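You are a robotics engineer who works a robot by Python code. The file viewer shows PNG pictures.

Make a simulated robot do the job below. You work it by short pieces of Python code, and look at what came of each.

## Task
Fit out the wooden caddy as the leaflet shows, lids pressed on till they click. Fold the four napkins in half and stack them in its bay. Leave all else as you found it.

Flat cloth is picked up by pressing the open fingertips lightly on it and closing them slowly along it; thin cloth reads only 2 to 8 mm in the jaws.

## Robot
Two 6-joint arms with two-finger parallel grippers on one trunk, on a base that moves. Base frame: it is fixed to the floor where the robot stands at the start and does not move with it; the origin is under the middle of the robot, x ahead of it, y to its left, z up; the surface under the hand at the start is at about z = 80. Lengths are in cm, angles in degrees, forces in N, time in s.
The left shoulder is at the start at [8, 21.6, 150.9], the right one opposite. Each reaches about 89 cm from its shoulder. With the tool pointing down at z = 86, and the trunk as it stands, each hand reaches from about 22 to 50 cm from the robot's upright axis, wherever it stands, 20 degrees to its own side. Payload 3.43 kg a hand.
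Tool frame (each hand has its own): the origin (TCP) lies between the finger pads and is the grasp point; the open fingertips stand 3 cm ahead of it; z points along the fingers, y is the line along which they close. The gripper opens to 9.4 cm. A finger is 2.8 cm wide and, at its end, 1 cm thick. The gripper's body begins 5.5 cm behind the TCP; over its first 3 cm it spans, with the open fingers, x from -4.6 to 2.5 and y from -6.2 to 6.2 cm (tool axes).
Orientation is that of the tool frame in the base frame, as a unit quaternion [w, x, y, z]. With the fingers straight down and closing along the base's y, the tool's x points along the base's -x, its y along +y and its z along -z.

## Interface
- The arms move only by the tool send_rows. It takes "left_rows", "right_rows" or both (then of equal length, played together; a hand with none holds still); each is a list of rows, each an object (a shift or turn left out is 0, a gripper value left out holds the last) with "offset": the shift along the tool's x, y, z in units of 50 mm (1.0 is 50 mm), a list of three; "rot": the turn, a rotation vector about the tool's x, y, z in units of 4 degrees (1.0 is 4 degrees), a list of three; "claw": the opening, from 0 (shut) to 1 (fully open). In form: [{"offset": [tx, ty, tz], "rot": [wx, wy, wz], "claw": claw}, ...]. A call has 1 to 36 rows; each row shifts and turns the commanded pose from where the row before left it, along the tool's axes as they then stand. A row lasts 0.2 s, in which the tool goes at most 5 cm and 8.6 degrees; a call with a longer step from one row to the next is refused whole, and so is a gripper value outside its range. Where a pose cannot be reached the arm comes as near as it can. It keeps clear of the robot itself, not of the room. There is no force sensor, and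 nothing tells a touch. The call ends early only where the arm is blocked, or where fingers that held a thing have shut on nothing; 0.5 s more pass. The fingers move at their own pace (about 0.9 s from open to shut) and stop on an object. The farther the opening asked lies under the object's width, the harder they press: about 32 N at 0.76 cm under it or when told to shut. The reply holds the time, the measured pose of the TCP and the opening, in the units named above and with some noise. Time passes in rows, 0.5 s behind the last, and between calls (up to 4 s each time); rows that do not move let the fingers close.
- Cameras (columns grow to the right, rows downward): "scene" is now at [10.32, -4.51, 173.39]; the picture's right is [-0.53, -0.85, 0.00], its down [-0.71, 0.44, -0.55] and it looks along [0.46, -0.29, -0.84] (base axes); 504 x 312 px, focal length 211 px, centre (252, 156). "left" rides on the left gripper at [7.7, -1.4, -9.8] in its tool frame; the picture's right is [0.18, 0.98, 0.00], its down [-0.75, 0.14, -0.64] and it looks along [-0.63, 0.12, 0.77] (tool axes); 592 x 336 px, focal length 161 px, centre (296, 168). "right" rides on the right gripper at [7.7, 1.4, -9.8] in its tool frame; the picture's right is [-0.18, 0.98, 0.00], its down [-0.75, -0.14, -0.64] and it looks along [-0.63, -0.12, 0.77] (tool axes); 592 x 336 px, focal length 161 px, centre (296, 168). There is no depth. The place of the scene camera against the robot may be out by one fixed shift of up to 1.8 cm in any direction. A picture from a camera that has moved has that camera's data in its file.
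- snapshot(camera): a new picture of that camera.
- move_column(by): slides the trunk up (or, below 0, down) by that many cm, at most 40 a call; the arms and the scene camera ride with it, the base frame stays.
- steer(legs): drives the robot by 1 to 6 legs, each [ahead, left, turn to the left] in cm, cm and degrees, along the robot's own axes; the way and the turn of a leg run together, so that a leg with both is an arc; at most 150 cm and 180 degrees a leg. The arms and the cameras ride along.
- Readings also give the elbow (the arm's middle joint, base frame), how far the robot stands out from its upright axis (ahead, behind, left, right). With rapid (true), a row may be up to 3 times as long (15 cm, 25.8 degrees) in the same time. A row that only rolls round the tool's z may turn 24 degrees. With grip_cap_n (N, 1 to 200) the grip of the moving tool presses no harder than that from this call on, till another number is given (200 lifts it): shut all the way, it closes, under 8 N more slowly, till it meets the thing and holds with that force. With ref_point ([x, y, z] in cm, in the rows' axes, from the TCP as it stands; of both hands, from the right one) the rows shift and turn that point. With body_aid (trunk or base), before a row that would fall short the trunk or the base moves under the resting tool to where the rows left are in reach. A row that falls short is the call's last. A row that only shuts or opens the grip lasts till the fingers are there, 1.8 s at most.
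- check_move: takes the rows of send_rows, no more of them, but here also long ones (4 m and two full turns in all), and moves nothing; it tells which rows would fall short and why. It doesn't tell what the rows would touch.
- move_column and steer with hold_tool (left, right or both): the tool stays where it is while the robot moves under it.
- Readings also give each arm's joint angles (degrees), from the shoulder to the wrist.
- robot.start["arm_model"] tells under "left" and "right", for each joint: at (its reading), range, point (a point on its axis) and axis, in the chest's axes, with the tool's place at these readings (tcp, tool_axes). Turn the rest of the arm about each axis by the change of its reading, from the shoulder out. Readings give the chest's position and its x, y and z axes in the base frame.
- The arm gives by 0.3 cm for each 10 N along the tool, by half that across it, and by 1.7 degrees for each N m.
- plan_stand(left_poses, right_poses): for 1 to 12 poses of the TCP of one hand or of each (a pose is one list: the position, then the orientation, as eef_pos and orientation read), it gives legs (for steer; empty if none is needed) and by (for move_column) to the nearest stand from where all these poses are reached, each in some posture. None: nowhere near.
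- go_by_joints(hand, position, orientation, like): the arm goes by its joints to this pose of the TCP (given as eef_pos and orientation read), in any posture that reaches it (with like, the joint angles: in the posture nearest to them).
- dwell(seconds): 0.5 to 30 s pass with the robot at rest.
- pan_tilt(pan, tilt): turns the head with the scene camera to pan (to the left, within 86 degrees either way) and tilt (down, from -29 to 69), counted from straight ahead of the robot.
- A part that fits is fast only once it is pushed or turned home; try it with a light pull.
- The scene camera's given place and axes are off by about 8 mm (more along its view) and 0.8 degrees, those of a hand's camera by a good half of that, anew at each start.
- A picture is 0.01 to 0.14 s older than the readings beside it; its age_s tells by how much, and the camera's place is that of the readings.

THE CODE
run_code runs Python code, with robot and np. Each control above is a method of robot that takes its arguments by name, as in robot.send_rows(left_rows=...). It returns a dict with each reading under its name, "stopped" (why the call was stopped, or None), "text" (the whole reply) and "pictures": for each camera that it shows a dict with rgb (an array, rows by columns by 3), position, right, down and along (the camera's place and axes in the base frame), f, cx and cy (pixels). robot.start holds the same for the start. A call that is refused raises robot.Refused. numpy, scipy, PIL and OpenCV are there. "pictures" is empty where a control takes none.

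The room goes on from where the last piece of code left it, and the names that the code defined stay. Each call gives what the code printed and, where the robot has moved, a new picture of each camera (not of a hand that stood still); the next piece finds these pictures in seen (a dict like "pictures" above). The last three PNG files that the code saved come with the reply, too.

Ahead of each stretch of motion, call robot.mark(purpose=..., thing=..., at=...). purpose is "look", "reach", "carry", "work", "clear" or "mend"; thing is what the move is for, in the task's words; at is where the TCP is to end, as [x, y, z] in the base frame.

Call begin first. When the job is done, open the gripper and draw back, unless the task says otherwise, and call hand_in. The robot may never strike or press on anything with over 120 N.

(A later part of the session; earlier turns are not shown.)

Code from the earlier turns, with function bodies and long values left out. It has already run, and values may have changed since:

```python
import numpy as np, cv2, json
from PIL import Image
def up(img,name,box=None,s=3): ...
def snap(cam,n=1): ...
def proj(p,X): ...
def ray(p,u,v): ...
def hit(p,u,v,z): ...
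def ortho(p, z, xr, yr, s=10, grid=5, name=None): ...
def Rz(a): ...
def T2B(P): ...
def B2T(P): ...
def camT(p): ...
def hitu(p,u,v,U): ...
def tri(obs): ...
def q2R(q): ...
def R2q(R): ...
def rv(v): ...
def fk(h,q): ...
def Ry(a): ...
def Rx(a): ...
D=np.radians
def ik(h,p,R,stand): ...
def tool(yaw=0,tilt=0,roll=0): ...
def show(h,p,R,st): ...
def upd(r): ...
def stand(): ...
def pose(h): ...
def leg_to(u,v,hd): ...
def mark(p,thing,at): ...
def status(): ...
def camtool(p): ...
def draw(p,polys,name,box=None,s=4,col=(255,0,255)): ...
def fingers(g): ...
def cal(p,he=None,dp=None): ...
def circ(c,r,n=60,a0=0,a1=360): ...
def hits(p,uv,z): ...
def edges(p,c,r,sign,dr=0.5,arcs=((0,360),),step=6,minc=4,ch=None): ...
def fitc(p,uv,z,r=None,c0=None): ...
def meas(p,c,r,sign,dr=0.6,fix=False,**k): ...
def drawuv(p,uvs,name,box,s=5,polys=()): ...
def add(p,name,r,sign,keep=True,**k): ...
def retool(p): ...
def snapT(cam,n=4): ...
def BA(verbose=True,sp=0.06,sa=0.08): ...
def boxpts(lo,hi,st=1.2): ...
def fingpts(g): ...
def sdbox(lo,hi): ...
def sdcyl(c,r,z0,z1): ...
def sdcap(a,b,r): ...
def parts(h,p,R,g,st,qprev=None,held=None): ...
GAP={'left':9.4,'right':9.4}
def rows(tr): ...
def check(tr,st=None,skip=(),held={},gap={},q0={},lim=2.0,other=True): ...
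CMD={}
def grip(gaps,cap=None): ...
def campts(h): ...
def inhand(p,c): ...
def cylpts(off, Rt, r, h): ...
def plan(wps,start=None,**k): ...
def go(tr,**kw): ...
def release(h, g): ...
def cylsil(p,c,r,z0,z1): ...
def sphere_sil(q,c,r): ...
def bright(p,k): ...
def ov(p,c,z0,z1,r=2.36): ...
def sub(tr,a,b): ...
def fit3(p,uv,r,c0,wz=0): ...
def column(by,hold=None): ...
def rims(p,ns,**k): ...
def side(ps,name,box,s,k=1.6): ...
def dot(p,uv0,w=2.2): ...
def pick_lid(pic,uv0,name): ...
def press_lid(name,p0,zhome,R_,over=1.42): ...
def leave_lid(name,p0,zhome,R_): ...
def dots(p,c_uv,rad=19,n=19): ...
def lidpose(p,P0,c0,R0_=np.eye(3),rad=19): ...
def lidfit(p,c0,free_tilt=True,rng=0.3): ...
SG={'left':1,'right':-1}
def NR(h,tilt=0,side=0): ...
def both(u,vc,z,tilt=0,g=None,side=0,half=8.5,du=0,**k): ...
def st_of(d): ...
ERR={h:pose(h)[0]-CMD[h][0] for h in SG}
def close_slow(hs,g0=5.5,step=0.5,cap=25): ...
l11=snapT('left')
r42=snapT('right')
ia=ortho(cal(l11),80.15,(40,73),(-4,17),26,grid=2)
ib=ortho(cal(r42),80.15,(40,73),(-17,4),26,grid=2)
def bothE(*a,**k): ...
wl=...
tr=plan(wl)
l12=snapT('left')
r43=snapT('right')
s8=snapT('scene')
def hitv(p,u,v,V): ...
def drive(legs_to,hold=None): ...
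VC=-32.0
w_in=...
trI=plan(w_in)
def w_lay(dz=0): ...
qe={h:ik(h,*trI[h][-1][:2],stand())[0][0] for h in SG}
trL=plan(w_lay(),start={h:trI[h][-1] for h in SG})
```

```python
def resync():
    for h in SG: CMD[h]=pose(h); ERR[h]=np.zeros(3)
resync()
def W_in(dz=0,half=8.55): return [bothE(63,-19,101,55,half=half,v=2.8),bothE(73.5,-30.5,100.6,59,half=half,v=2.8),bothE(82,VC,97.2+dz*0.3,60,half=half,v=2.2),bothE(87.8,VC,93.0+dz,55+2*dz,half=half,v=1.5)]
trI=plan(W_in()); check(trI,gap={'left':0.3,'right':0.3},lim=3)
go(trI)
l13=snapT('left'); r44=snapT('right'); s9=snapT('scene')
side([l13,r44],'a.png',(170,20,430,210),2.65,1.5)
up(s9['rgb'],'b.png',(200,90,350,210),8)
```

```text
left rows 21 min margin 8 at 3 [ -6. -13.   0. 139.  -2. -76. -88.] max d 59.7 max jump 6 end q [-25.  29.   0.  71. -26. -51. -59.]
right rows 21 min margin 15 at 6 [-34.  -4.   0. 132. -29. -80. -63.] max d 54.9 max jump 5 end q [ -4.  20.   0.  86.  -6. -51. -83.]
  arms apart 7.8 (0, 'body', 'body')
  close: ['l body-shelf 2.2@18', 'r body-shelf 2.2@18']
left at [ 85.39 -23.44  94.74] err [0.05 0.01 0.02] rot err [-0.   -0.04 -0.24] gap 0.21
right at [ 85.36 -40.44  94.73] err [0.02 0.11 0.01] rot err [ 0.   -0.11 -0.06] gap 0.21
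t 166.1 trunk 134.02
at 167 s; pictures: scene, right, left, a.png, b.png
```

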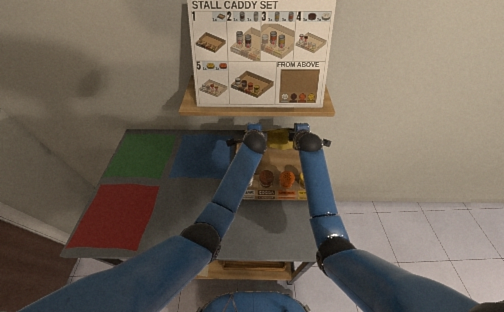

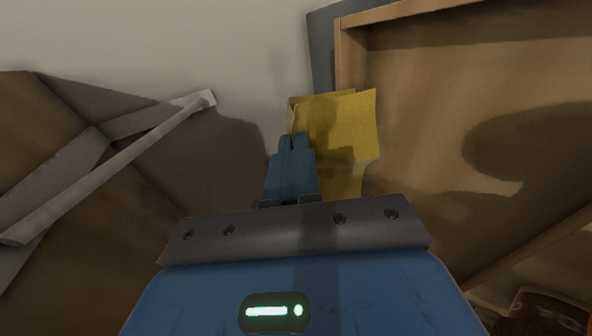

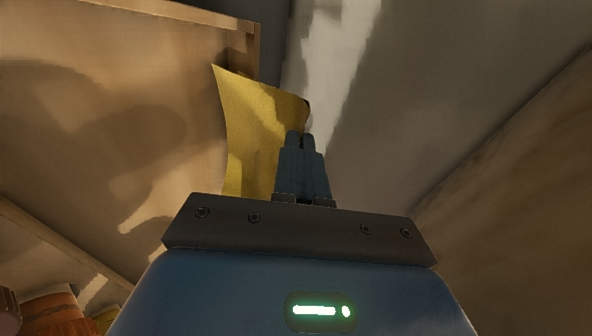

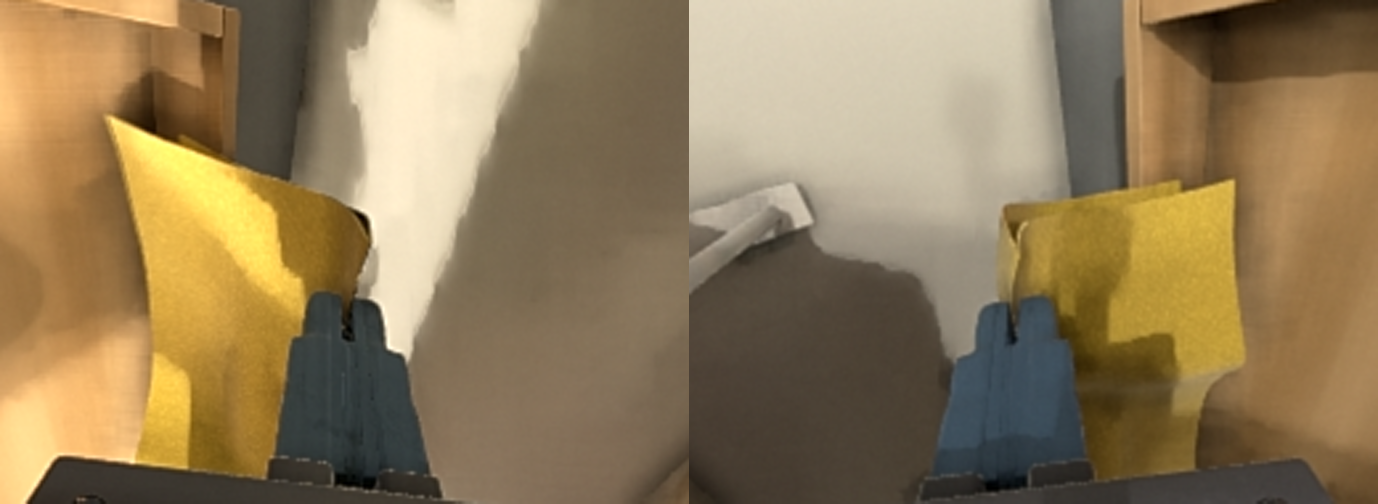

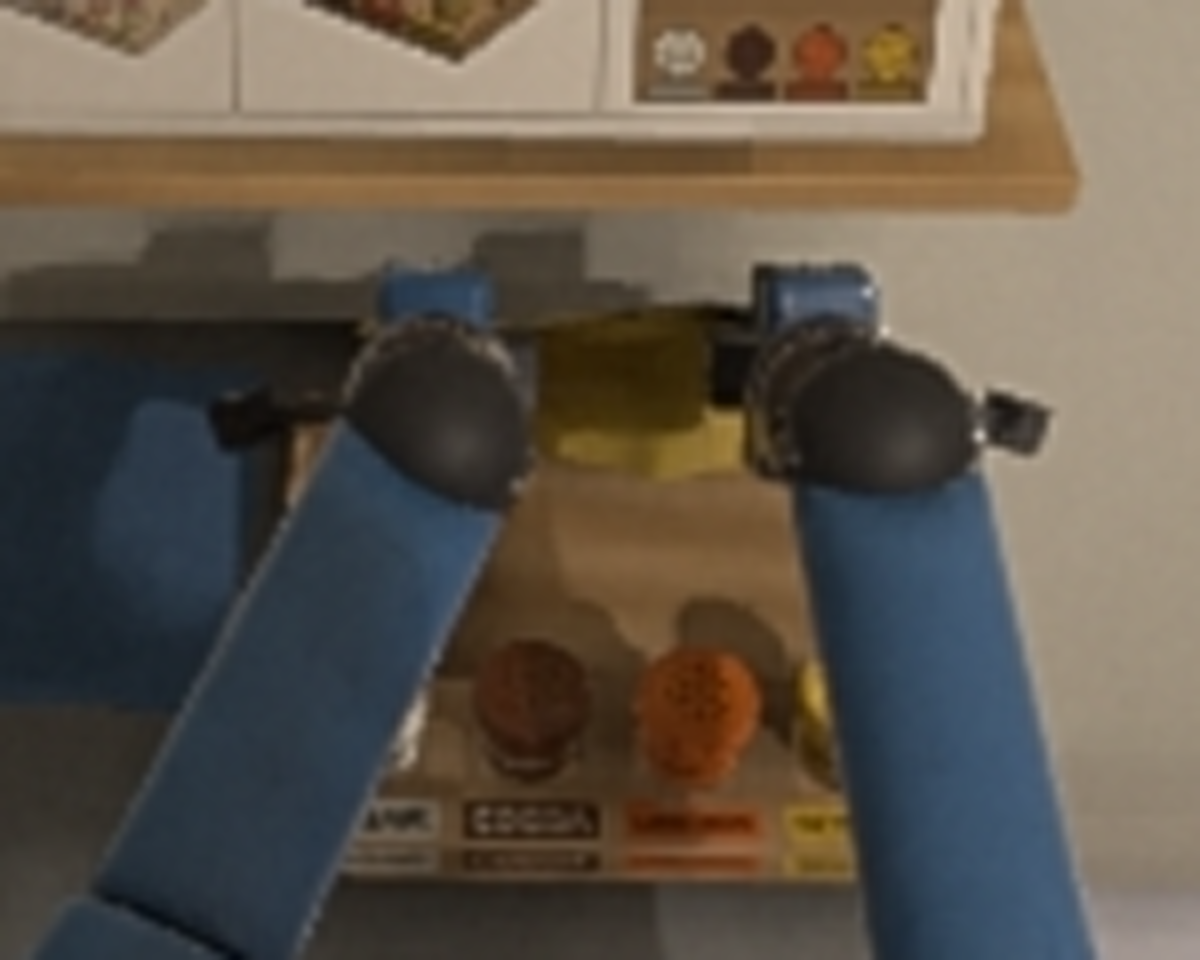

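```python
print(hit(cal(l13),211,63,82.0),hit(cal(r44),375,88,82.2),hit(cal(r44),356,89,82.2))
def w_lay(dz=0,half=8.55): return [bothE(87.4,VC,92.1+dz,53,half=half,v=1.0),bothE(84.4,VC,91+dz,45,half=half,v=1.2),bothE(81.3,VC,88.4+dz,33,half=half,v=1.3,w=4.5),bothE(78,VC,85+dz,15,half=half,v=1.3,w=4.5),bothE(76.0,VC,82.1+dz,4,half=half,v=1.1,w=4.5)]
trL=plan(w_lay()); check(trL,gap={'left':0.3,'right':0.3},lim=1.6)
go(trL)
l14=snapT('left'); r45=snapT('right'); s10=snapT('scene')
side([l14,r45],'a.png',(140,30,450,220),2.2,1.5)
ia=ortho(bright(l14,1.4),81.5,(68,93),(-33,-13),30,grid=2); ib=ortho(bright(r45,1.4),81.5,(68,93),(-51,-31),30,grid=2)
Image.fromarray(np.hstack([ia,ib])).save('b.png')
```

```text
[ 87.49 -19.49  82.  ] [ 87.48 -42.36  82.2 ] [ 89.93 -42.04  82.2 ]
left rows 15 min margin 28 at 15 [-23.  41.   0.  49.  -1. -87. -68.] max d 64.9 max jump 4 end q [-23.  41.   0.  49.  -1. -87. -68.]
right rows 15 min margin 20 at 15 [ -3.  30.   0.  68.  -0. -95. -85.] max d 60.4 max jump 4 end q [ -3.  30.   0.  68.  -0. -95. -85.]
  arms apart 7.9 (0, 'body', 'body')
  close: ['l finger-bayfloor 0.8@15', 'r finger-bayfloor 0.8@15', 'l body-cocoa_lid 1.1@15', 'l body-sugar_lid 1.1@15', 'r body-sesame_lid 1.1@15', 'r body-cinn_lid 1.1@15', 'l body-cocoa 1.5@15', 'l body-sugar 1.5@15', 'r body-sesame 1.5@15', 'r body-cinn 1.5@15', 'l fore-shelf 1.6@15', 'r fore-shelf 1.6@15']
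left at [ 75.79 -23.46  85.16] err [-0.   -0.01  0.07] rot err [-0.23  0.03  0.23] gap 0.17
right at [ 75.75 -40.53  85.23] err [-0.04  0.02  0.14] rot err [ 0.23 -0.31  0.24] gap 0.21
t 170.7 trunk 134.02
at 171 s; pictures: scene, right, left, a.png, b.png
```

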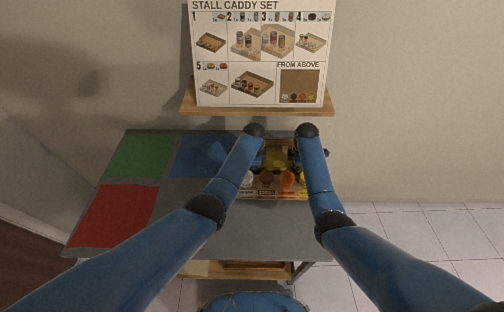

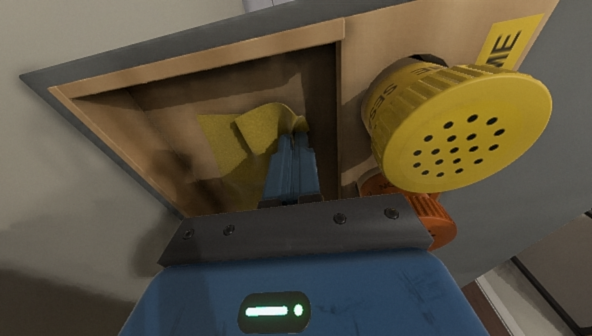

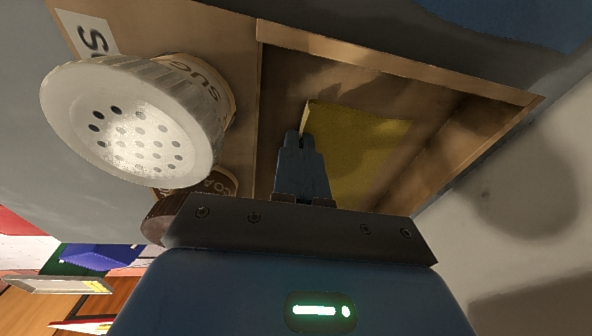

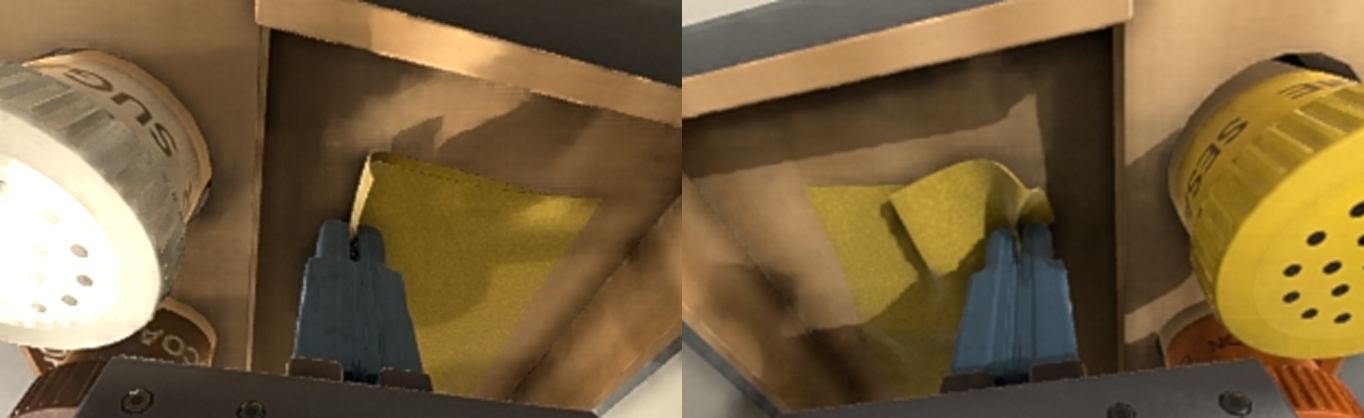

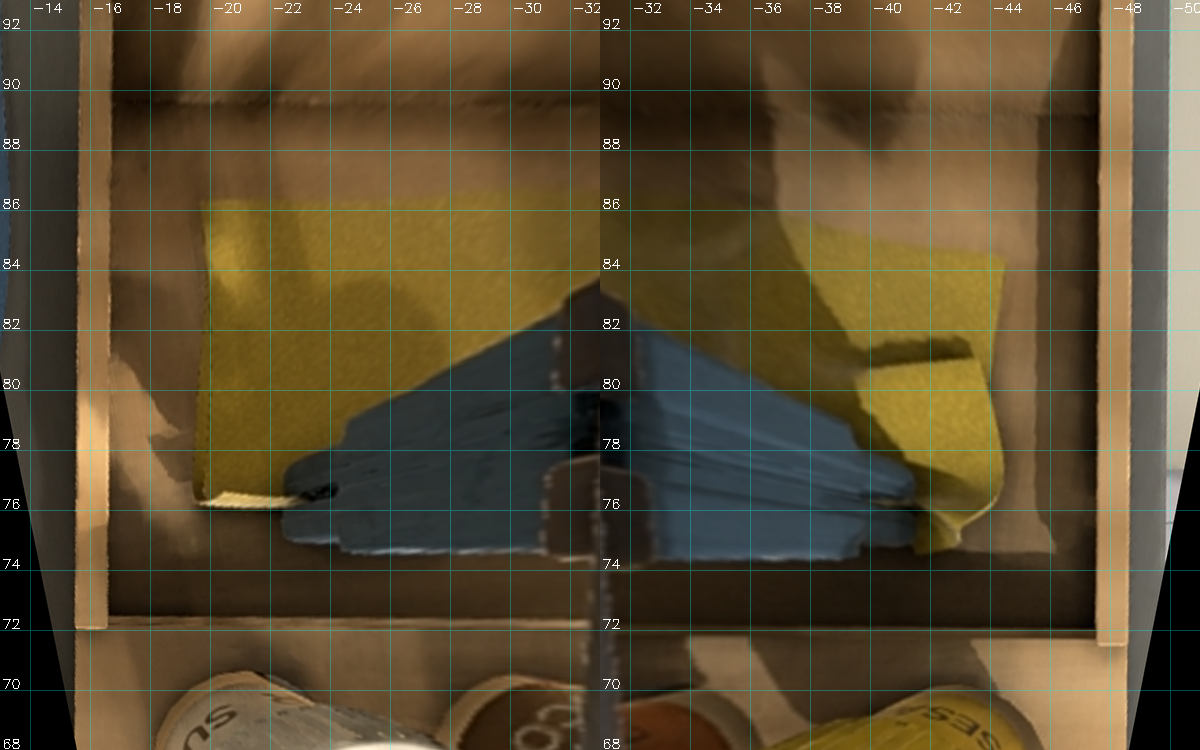

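```python
r45=snapT('right',10)
draw(bright(r45,1.9),[],'a.png',(185,80,335,210),9)
draw(bright(r44,1.7),[],'b.png',(270,70,400,210),7)
draw(bright(snapT('scene',10),1.7),[],'c.png',(245,125,320,185),14)
```

```text
at 171 s; pictures: a.png, b.png, c.png
```

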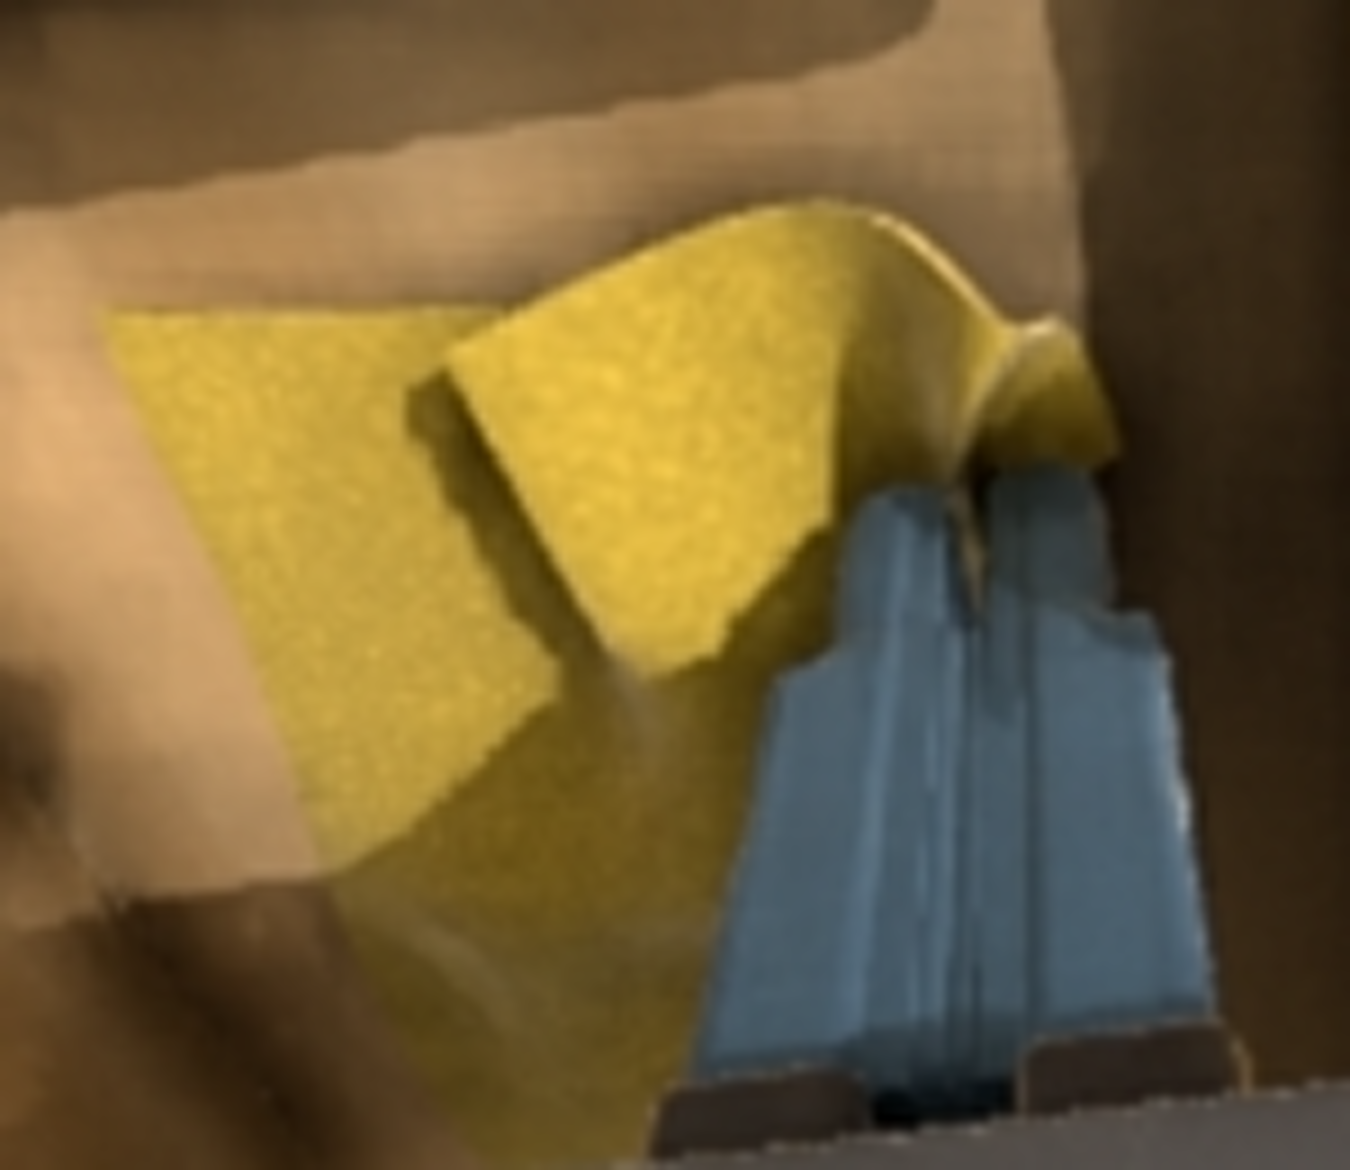

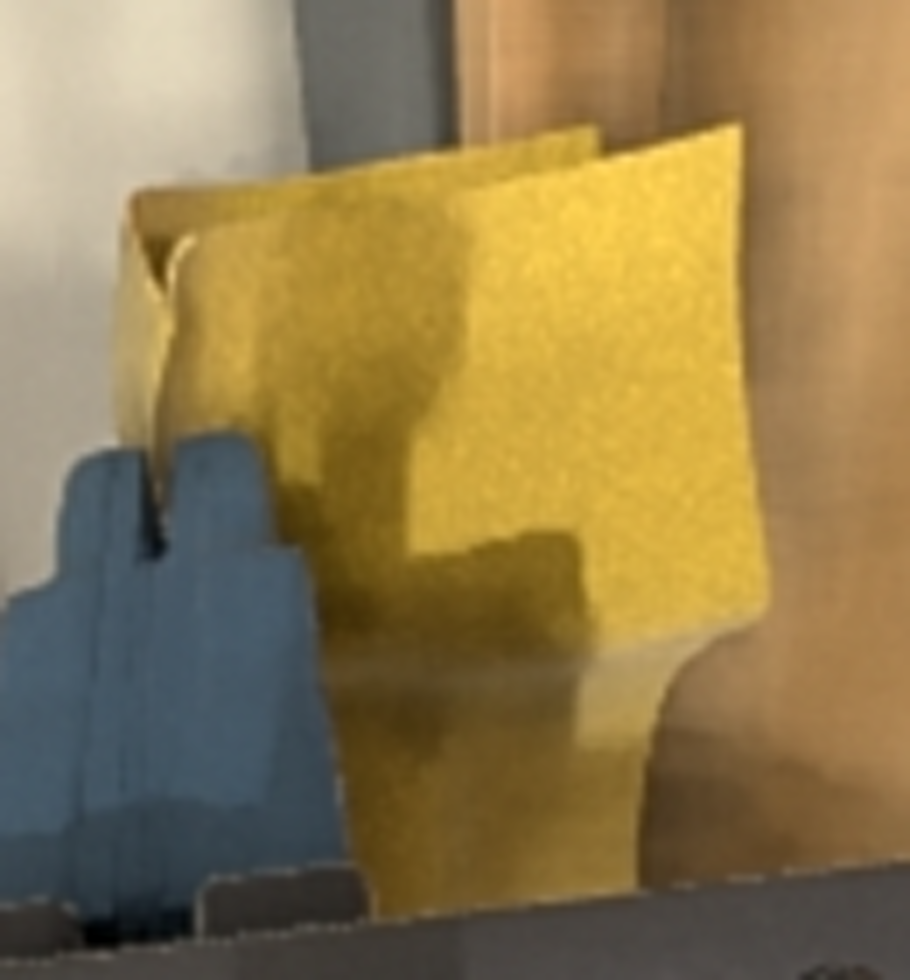

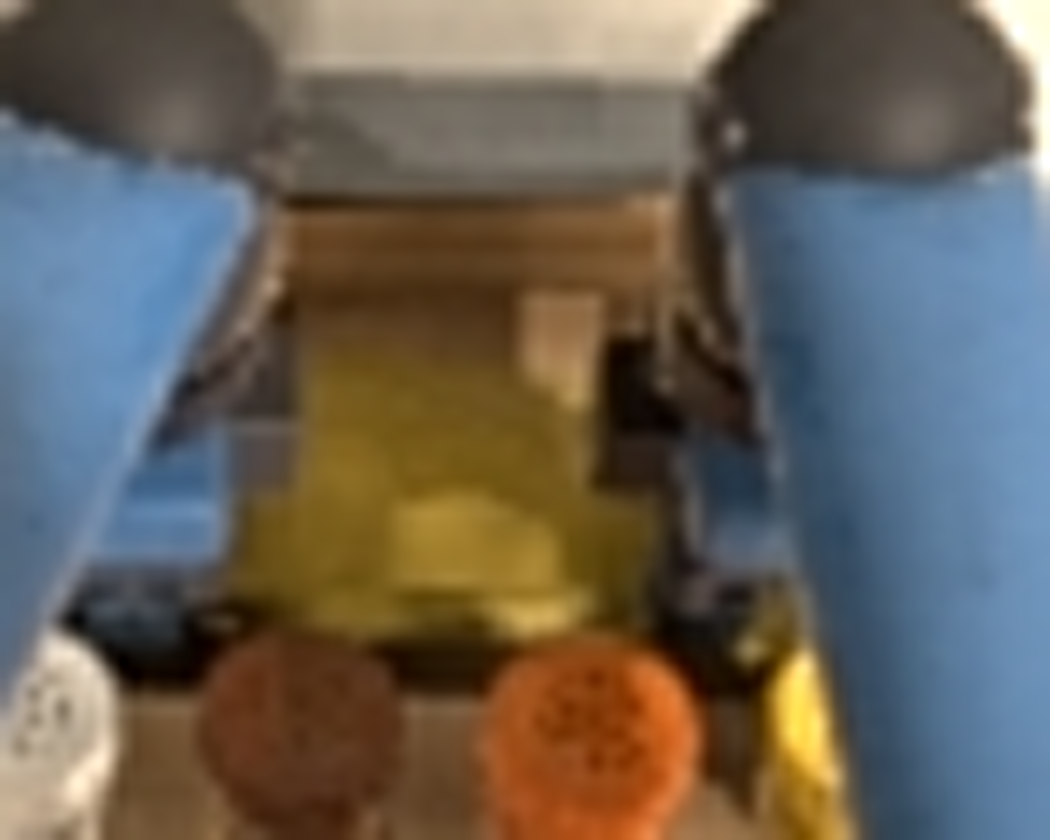

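```python
for h in SG: GAP[h]=0.6
mark('clear','yellow napkin',(74,-40.5,96))
tr=plan([bothE(76.0,VC,82.1,4,2.4,half=8.55,n=2.5),bothE(75.6,VC,86,4,2.4,half=8.55,v=1.5),bothE(77,VC,93,25,3.5,half=8.55,v=2.5)])
check(tr,lim=1.6)
go(tr)
l15=snapT('left'); r46=snapT('right'); s11=snapT('scene',8)
side([l15,r46],'a.png',(140,30,450,220),2.2,1.5)
ia=ortho(bright(l15,1.4),81.5,(68,93),(-33,-13),30,grid=2); ib=ortho(bright(r46,1.4),81.5,(68,93),(-51,-31),30,grid=2)
Image.fromarray(np.hstack([ia,ib])).save('b.png')
```

```text
left rows 10 min margin 20 at 7 [-24.  36.   0.  68.  -4. -95. -68.] max d 65.0 max jump 9 end q [-26.  30.   0.  85. -10. -92. -68.]
right rows 10 min margin 14 at 6 [  -3.   29.    0.   76.   -0. -101.  -85.] max d 60.5 max jump 8 end q [ -4.  22.   0.  98.  -2. -95. -85.]
  arms apart 7.9 (3, 'body', 'body')
  close: ['l finger-bayfloor 0.8@2', 'r finger-bayfloor 0.8@2', 'l finger-block 1.0@3', 'r finger-block 1.0@3', 'l body-cocoa_lid 1.1@0', 'l body-sugar_lid 1.1@0', 'r body-sesame_lid 1.1@0', 'r body-cinn_lid 1.1@0', 'l fore-shelf 1.2@5', 'r fore-shelf 1.2@5', 'l finger-sugar_lid 1.5@4', 'l body-cocoa 1.5@0', 'l body-sugar 1.5@0', 'r body-sesame 1.5@0', 'r body-cinn 1.5@0', 'r finger-sesame_lid 1.6@4', 'l wrist-shelf 1.6@5', 'r wrist-shelf 1.6@5']
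left at [ 75.78 -23.43  95.65] err [ 0.05  0.02 -0.07] rot err [-0.02 -0.02  0.17] gap 3.39
right at [ 75.73 -40.55  95.71] err [-0.01 -0.   -0.01] rot err [0.05 0.07 0.19] gap 3.39
t 173.9 trunk 134.02
at 174 s; pictures: scene, right, left, a.png, b.png
```

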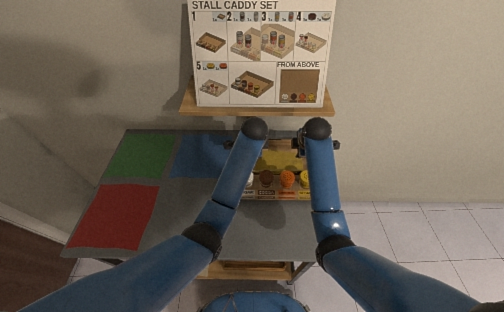

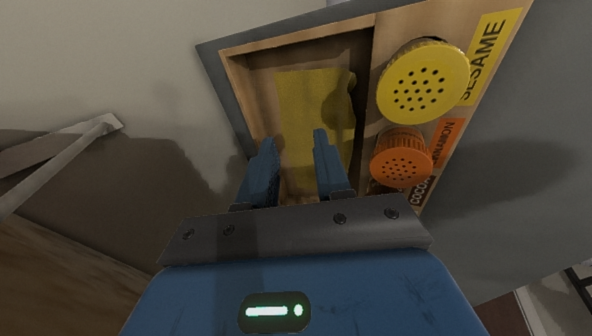

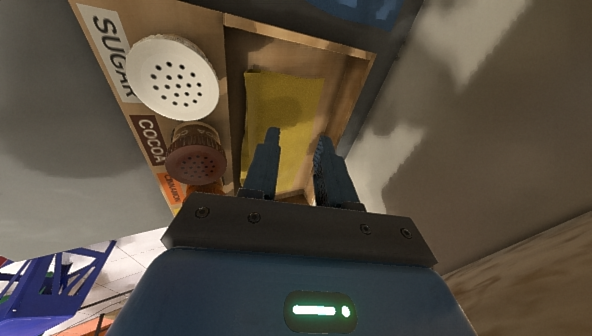

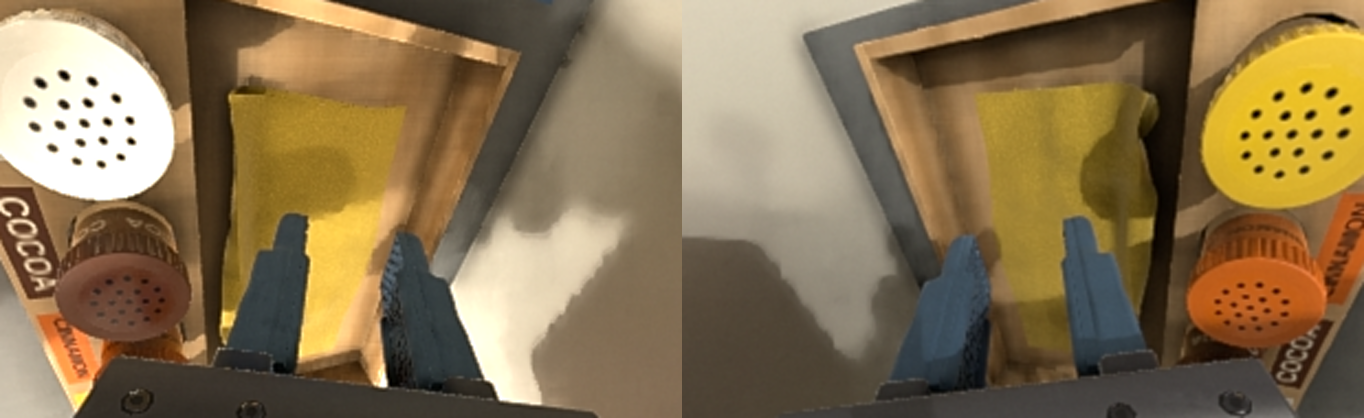

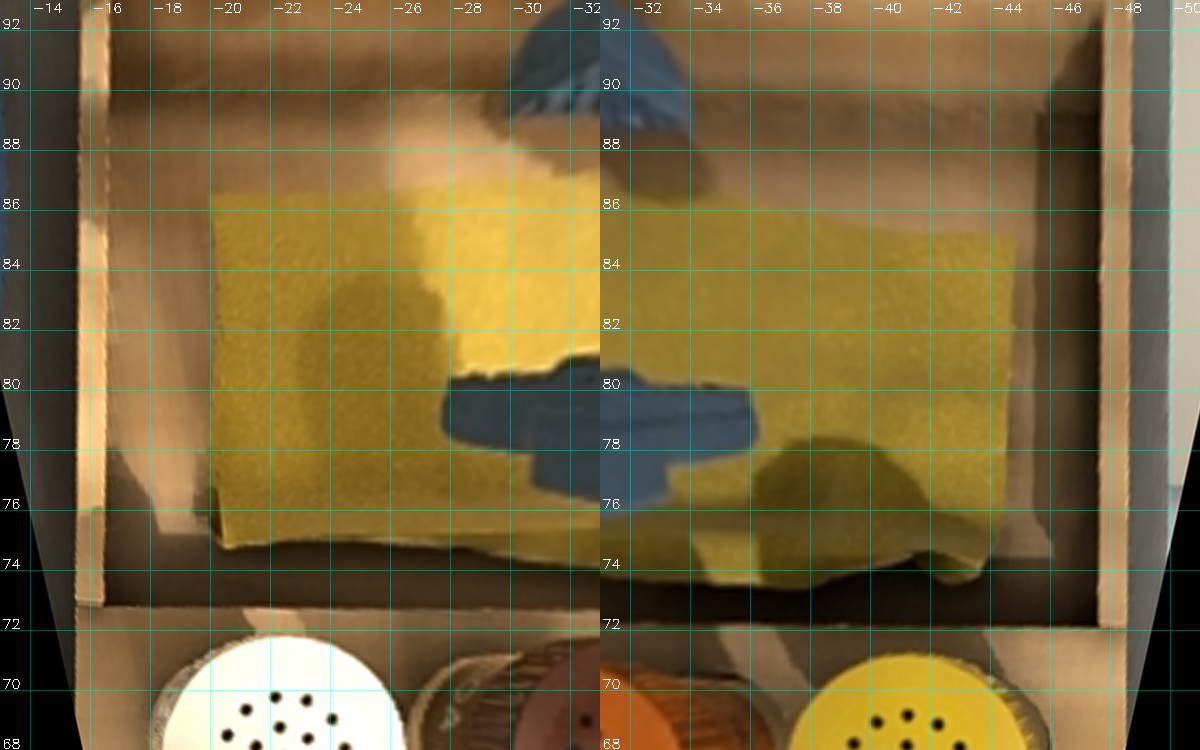

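```python
l15=snapT('left',10); r46=snapT('right',10)
draw(bright(r46,2.0),[],'a.png',(262,55,372,185),9)
draw(bright(l15,1.6),[],'b.png',(228,55,338,185),9)
draw(bright(s11,1.7),[],'c.png',(235,125,325,185),14)
```

```text
at 174 s; pictures: a.png, b.png, c.png
```

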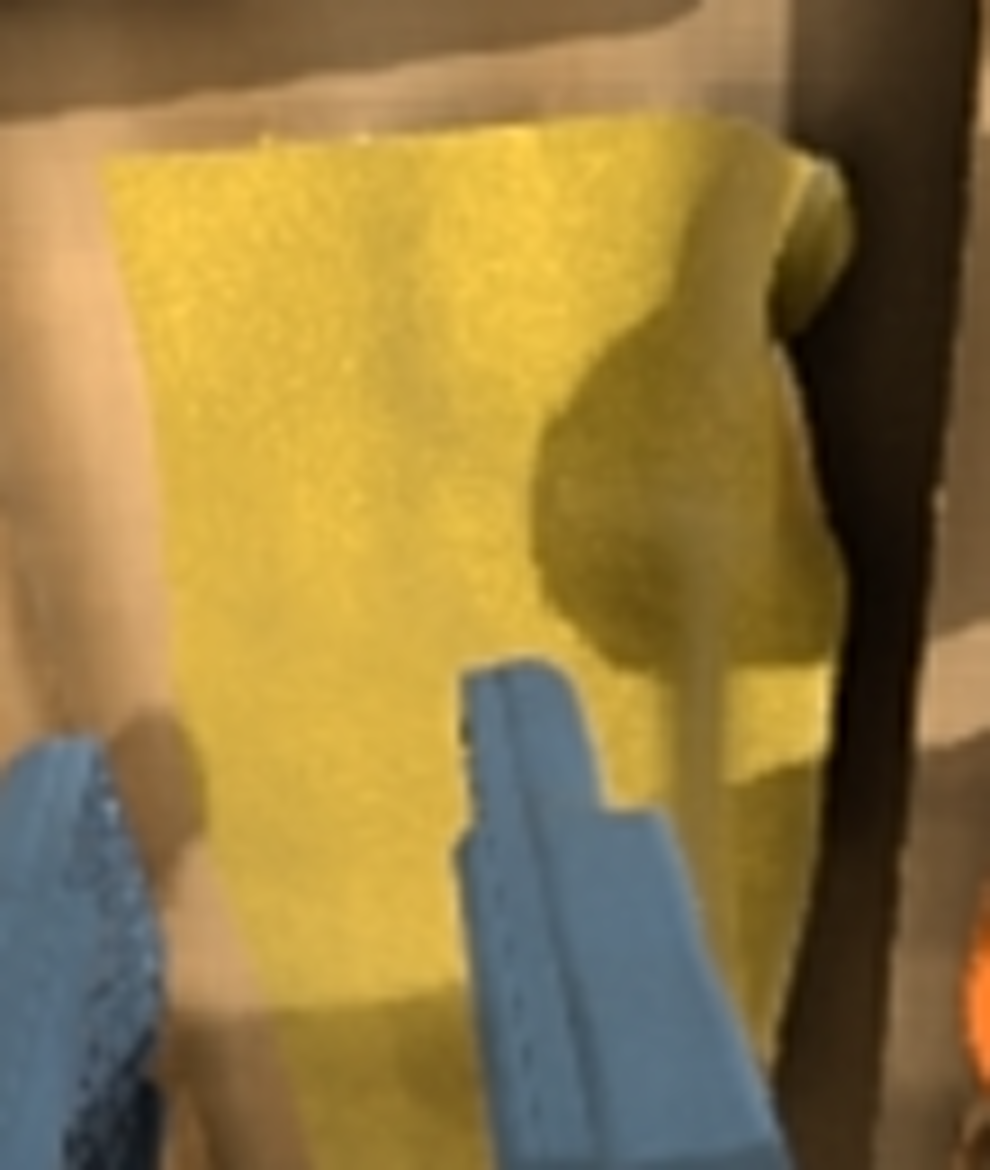

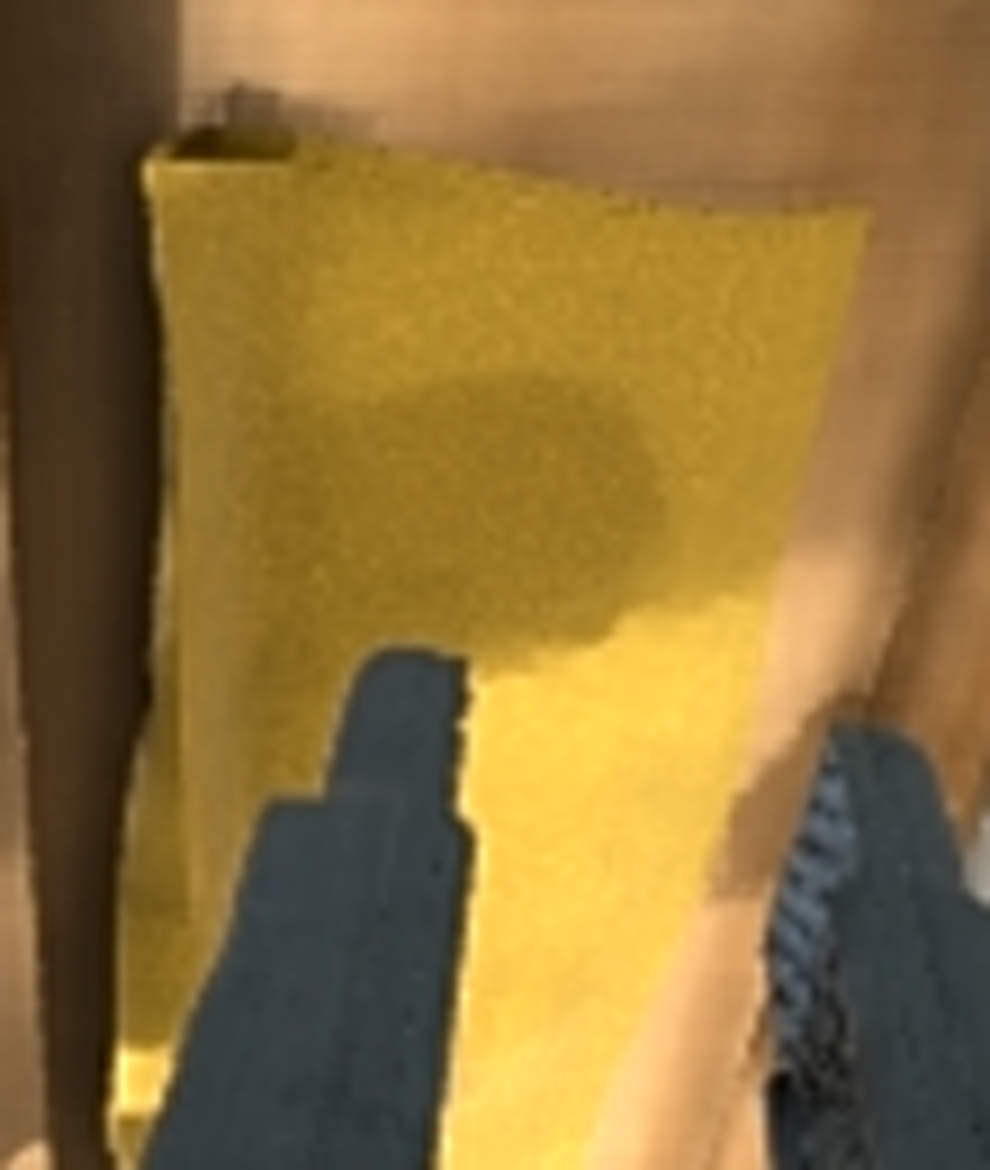

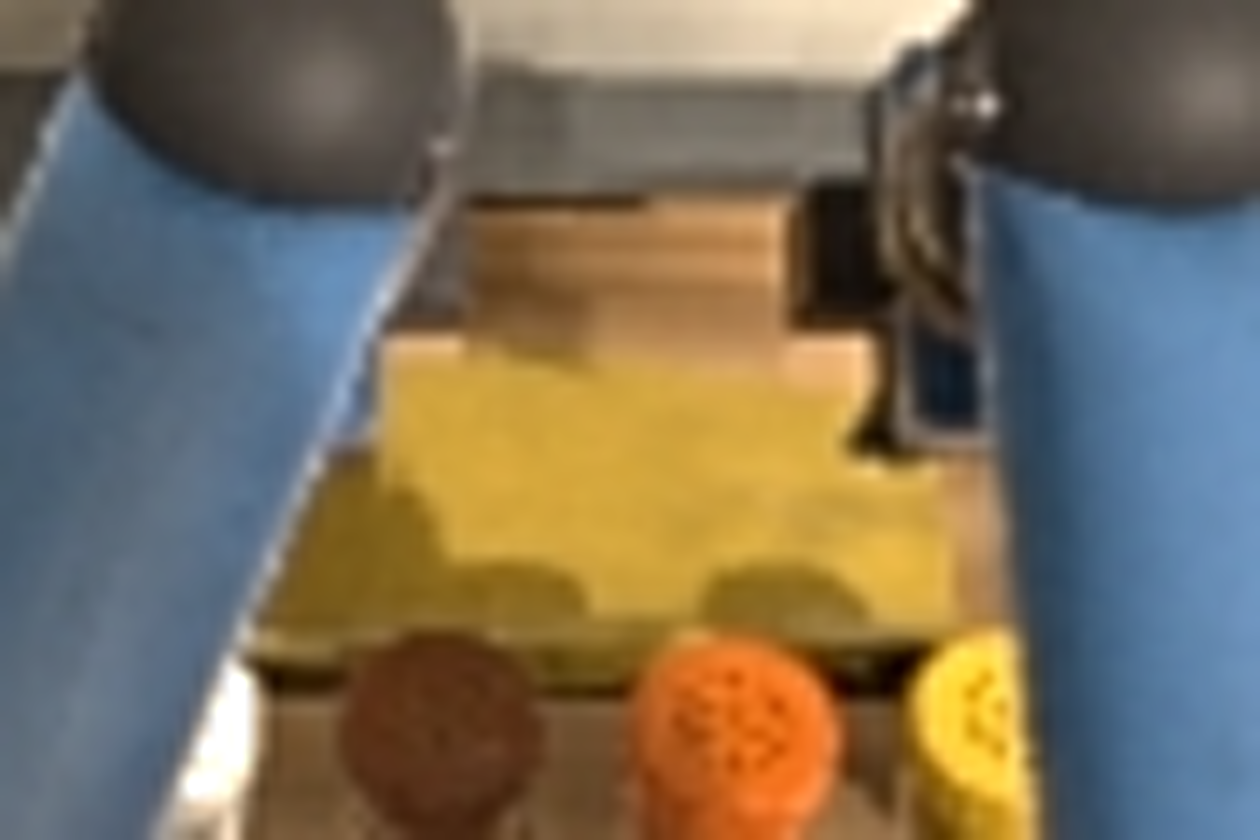

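```python
mark('reach','red napkin',(56.2,19.65,83.15))
drive((12.0,20,0))
```

```text
t 177.1 stopped None stand [ 12.25  19.99  -0.66 134.02] out [67.0, 40.0, 36.0, 36.0]
  left [75.2  17.83 95.66] z [ 0.42 -0.02 -0.91] y [ 0.91 -0.03  0.42] gap 3.39 [-26.2, 29.8, 0.0, 84.8, -10.2, -91.7, -67.4]
  right [74.57  0.72 95.73] z [ 0.42 -0.01 -0.91] y [-0.91  0.03 -0.42] gap 3.39 [-4.0, 21.4, 0.0, 98.6, -2.2, -95.2, -85.5]
{'left': array([ 0.06, -0.02, -0.06]), 'right': array([ 0.03, -0.04,  0.01])}
at 177 s; pictures: scene, right, left
```

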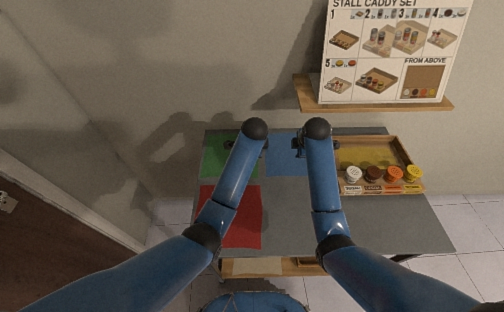

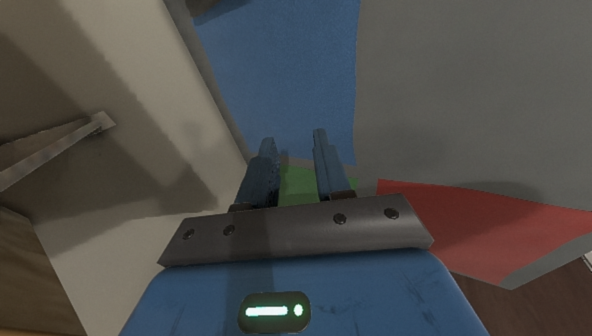

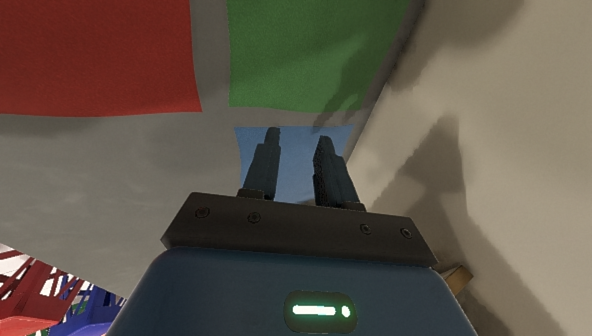

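```python
l16=snapT('left'); r47=snapT('right')
tr=plan([both(62,24,86.5,14,5.5),both(56.55,28.2,82.0,0,5.5,du=0.35,v=2.5)]); check(tr,lim=3)
go(tr)
l17=snapT('left'); r48=snapT('right')
ia=ortho(cal(l17),80.15,(40,73),(24,45),26,grid=2); ib=ortho(cal(r48),80.15,(40,73),(11,32),26,grid=2)
Image.fromarray(np.hstack([ia,ib])).save('a.png')
ia=ortho(bright(l16,1.3),80.15,(68,102),(8,44),20,grid=2); ib=ortho(bright(r47,1.3),80.15,(68,102),(-16,18),20,grid=2)
Image.fromarray(np.hstack([ia,ib])).save('b.png')
```

```text
left rows 11 min margin 5 at 11 [  -7.    3.    0.  107.   -0. -110.  -83.] max d 55.2 max jump 5 end q [  -7.    3.    0.  107.   -0. -110.  -83.]
right rows 11 min margin 7 at 11 [ -31.   11.    0.   97.   -0. -108.  -59.] max d 50.8 max jump 4 end q [ -31.   11.    0.   97.   -0. -108.  -59.]
  arms apart 7.8 (7, 'body', 'body')
  close: ['l finger-table 1.8@11', 'r finger-table 1.8@11']
left at [56.88 36.56 84.9 ] err [-0.02 -0.14 -0.1 ] rot err [-0.12  0.23  0.33] gap 5.49
right at [56.09 19.49 85.  ] err [-0.11 -0.21  0.  ] rot err [-0.09  0.07  0.01] gap 5.49
t 179.8 trunk 134.02
at 180 s; pictures: scene, right, left, a.png, b.png
```

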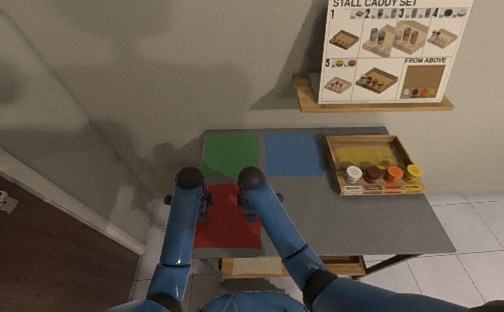

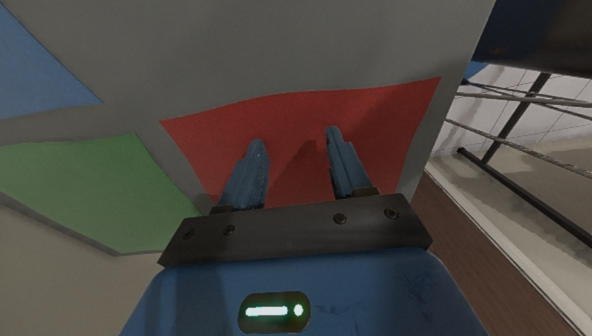

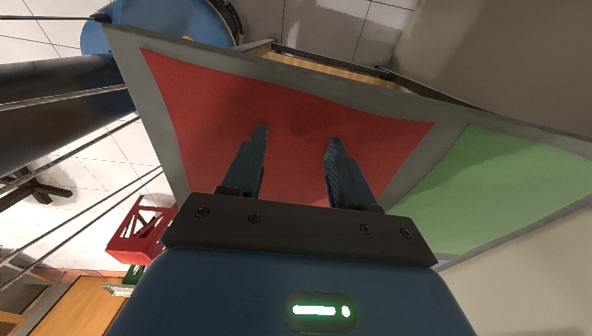

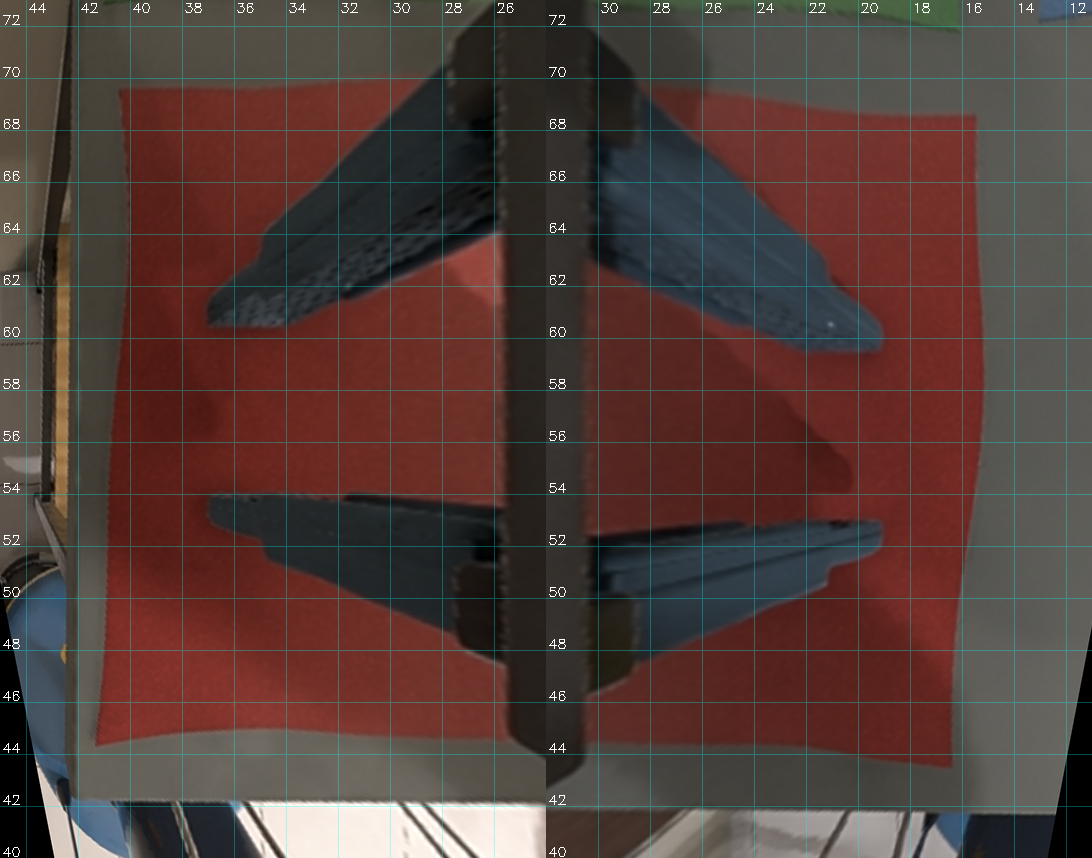

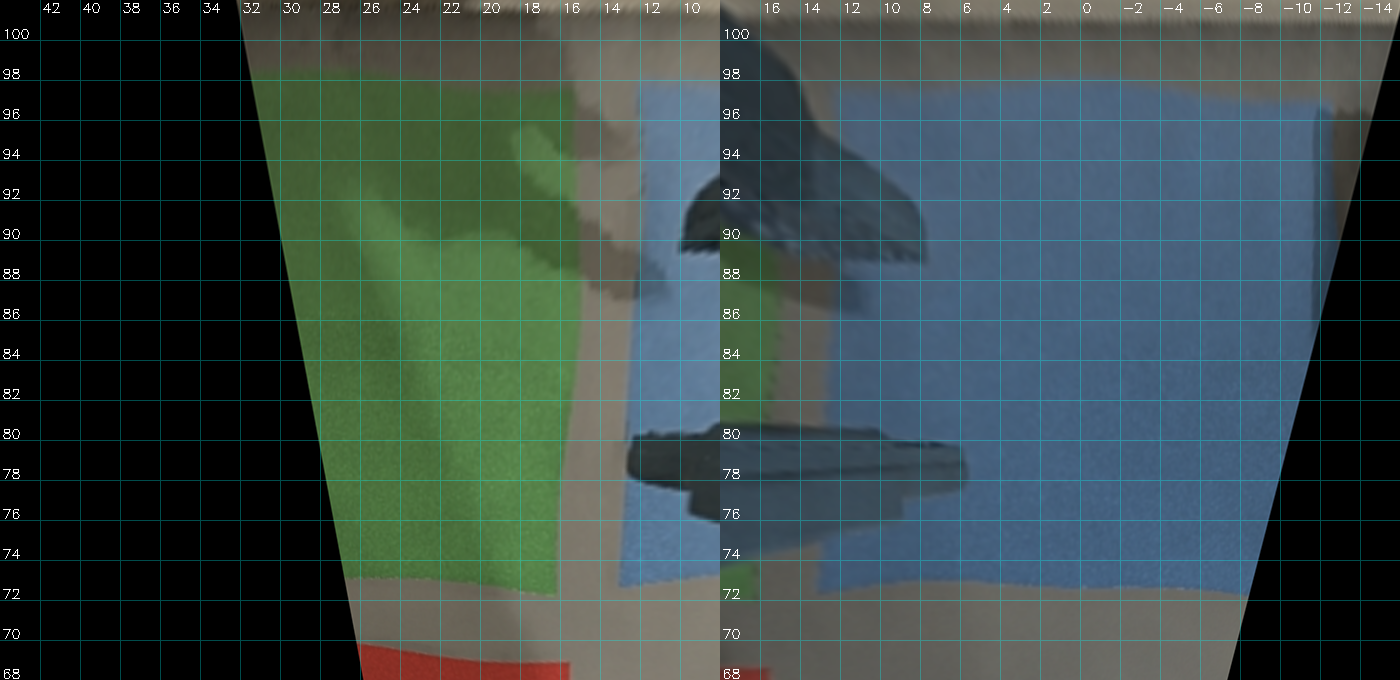

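```python
def touch(pl,pr,z=82.92,side=0):
    for h in SG: ERR[h]=pose(h)[0]-CMD[h][0]
    w={'v':0.8}
    for h,p in(('left',pl),('right',pr)):
        R=NR(h,0,side); w[h]=(np.array([p[0],p[1],z-3])-3*R[:,2]-ERR[h],R)
    go(plan([w])); g={h:pose(h)[0]-CMD[h][0]-ERR[h] for h in SG}; print('give',g); return g
mark('work','red napkin',(56.15,19.45,83.15))
g=touch((57.1,36.55),(56.15,19.45))
if min(g[h][2] for h in SG)>0.1:
    close_slow(SG)
    l18=snapT('left'); r49=snapT('right')
    ia=ortho(cal(l18),80.15,(40,73),(24,45),26,grid=2); ib=ortho(cal(r49),80.15,(40,73),(11,32),26,grid=2)
    Image.fromarray(np.hstack([ia,ib])).save('a.png')
```

```text
left at [57.12 36.57 83.14] err [ 0.   -0.12  0.12] rot err [-0.    0.    0.33] gap 5.49
right at [56.18 19.54 83.14] err [-0.08 -0.12  0.22] rot err [-0.16 -0.02  0.01] gap 5.49
t 181.1 trunk 134.04
give {'left': array([0.02, 0.02, 0.22]), 'right': array([0.03, 0.09, 0.22])}
left gap 0.0 [57.06 36.55 83.13] None
right gap 0.21 [56.21 19.53 83.15] None
at 191 s; pictures: scene, right, left, a.png
```

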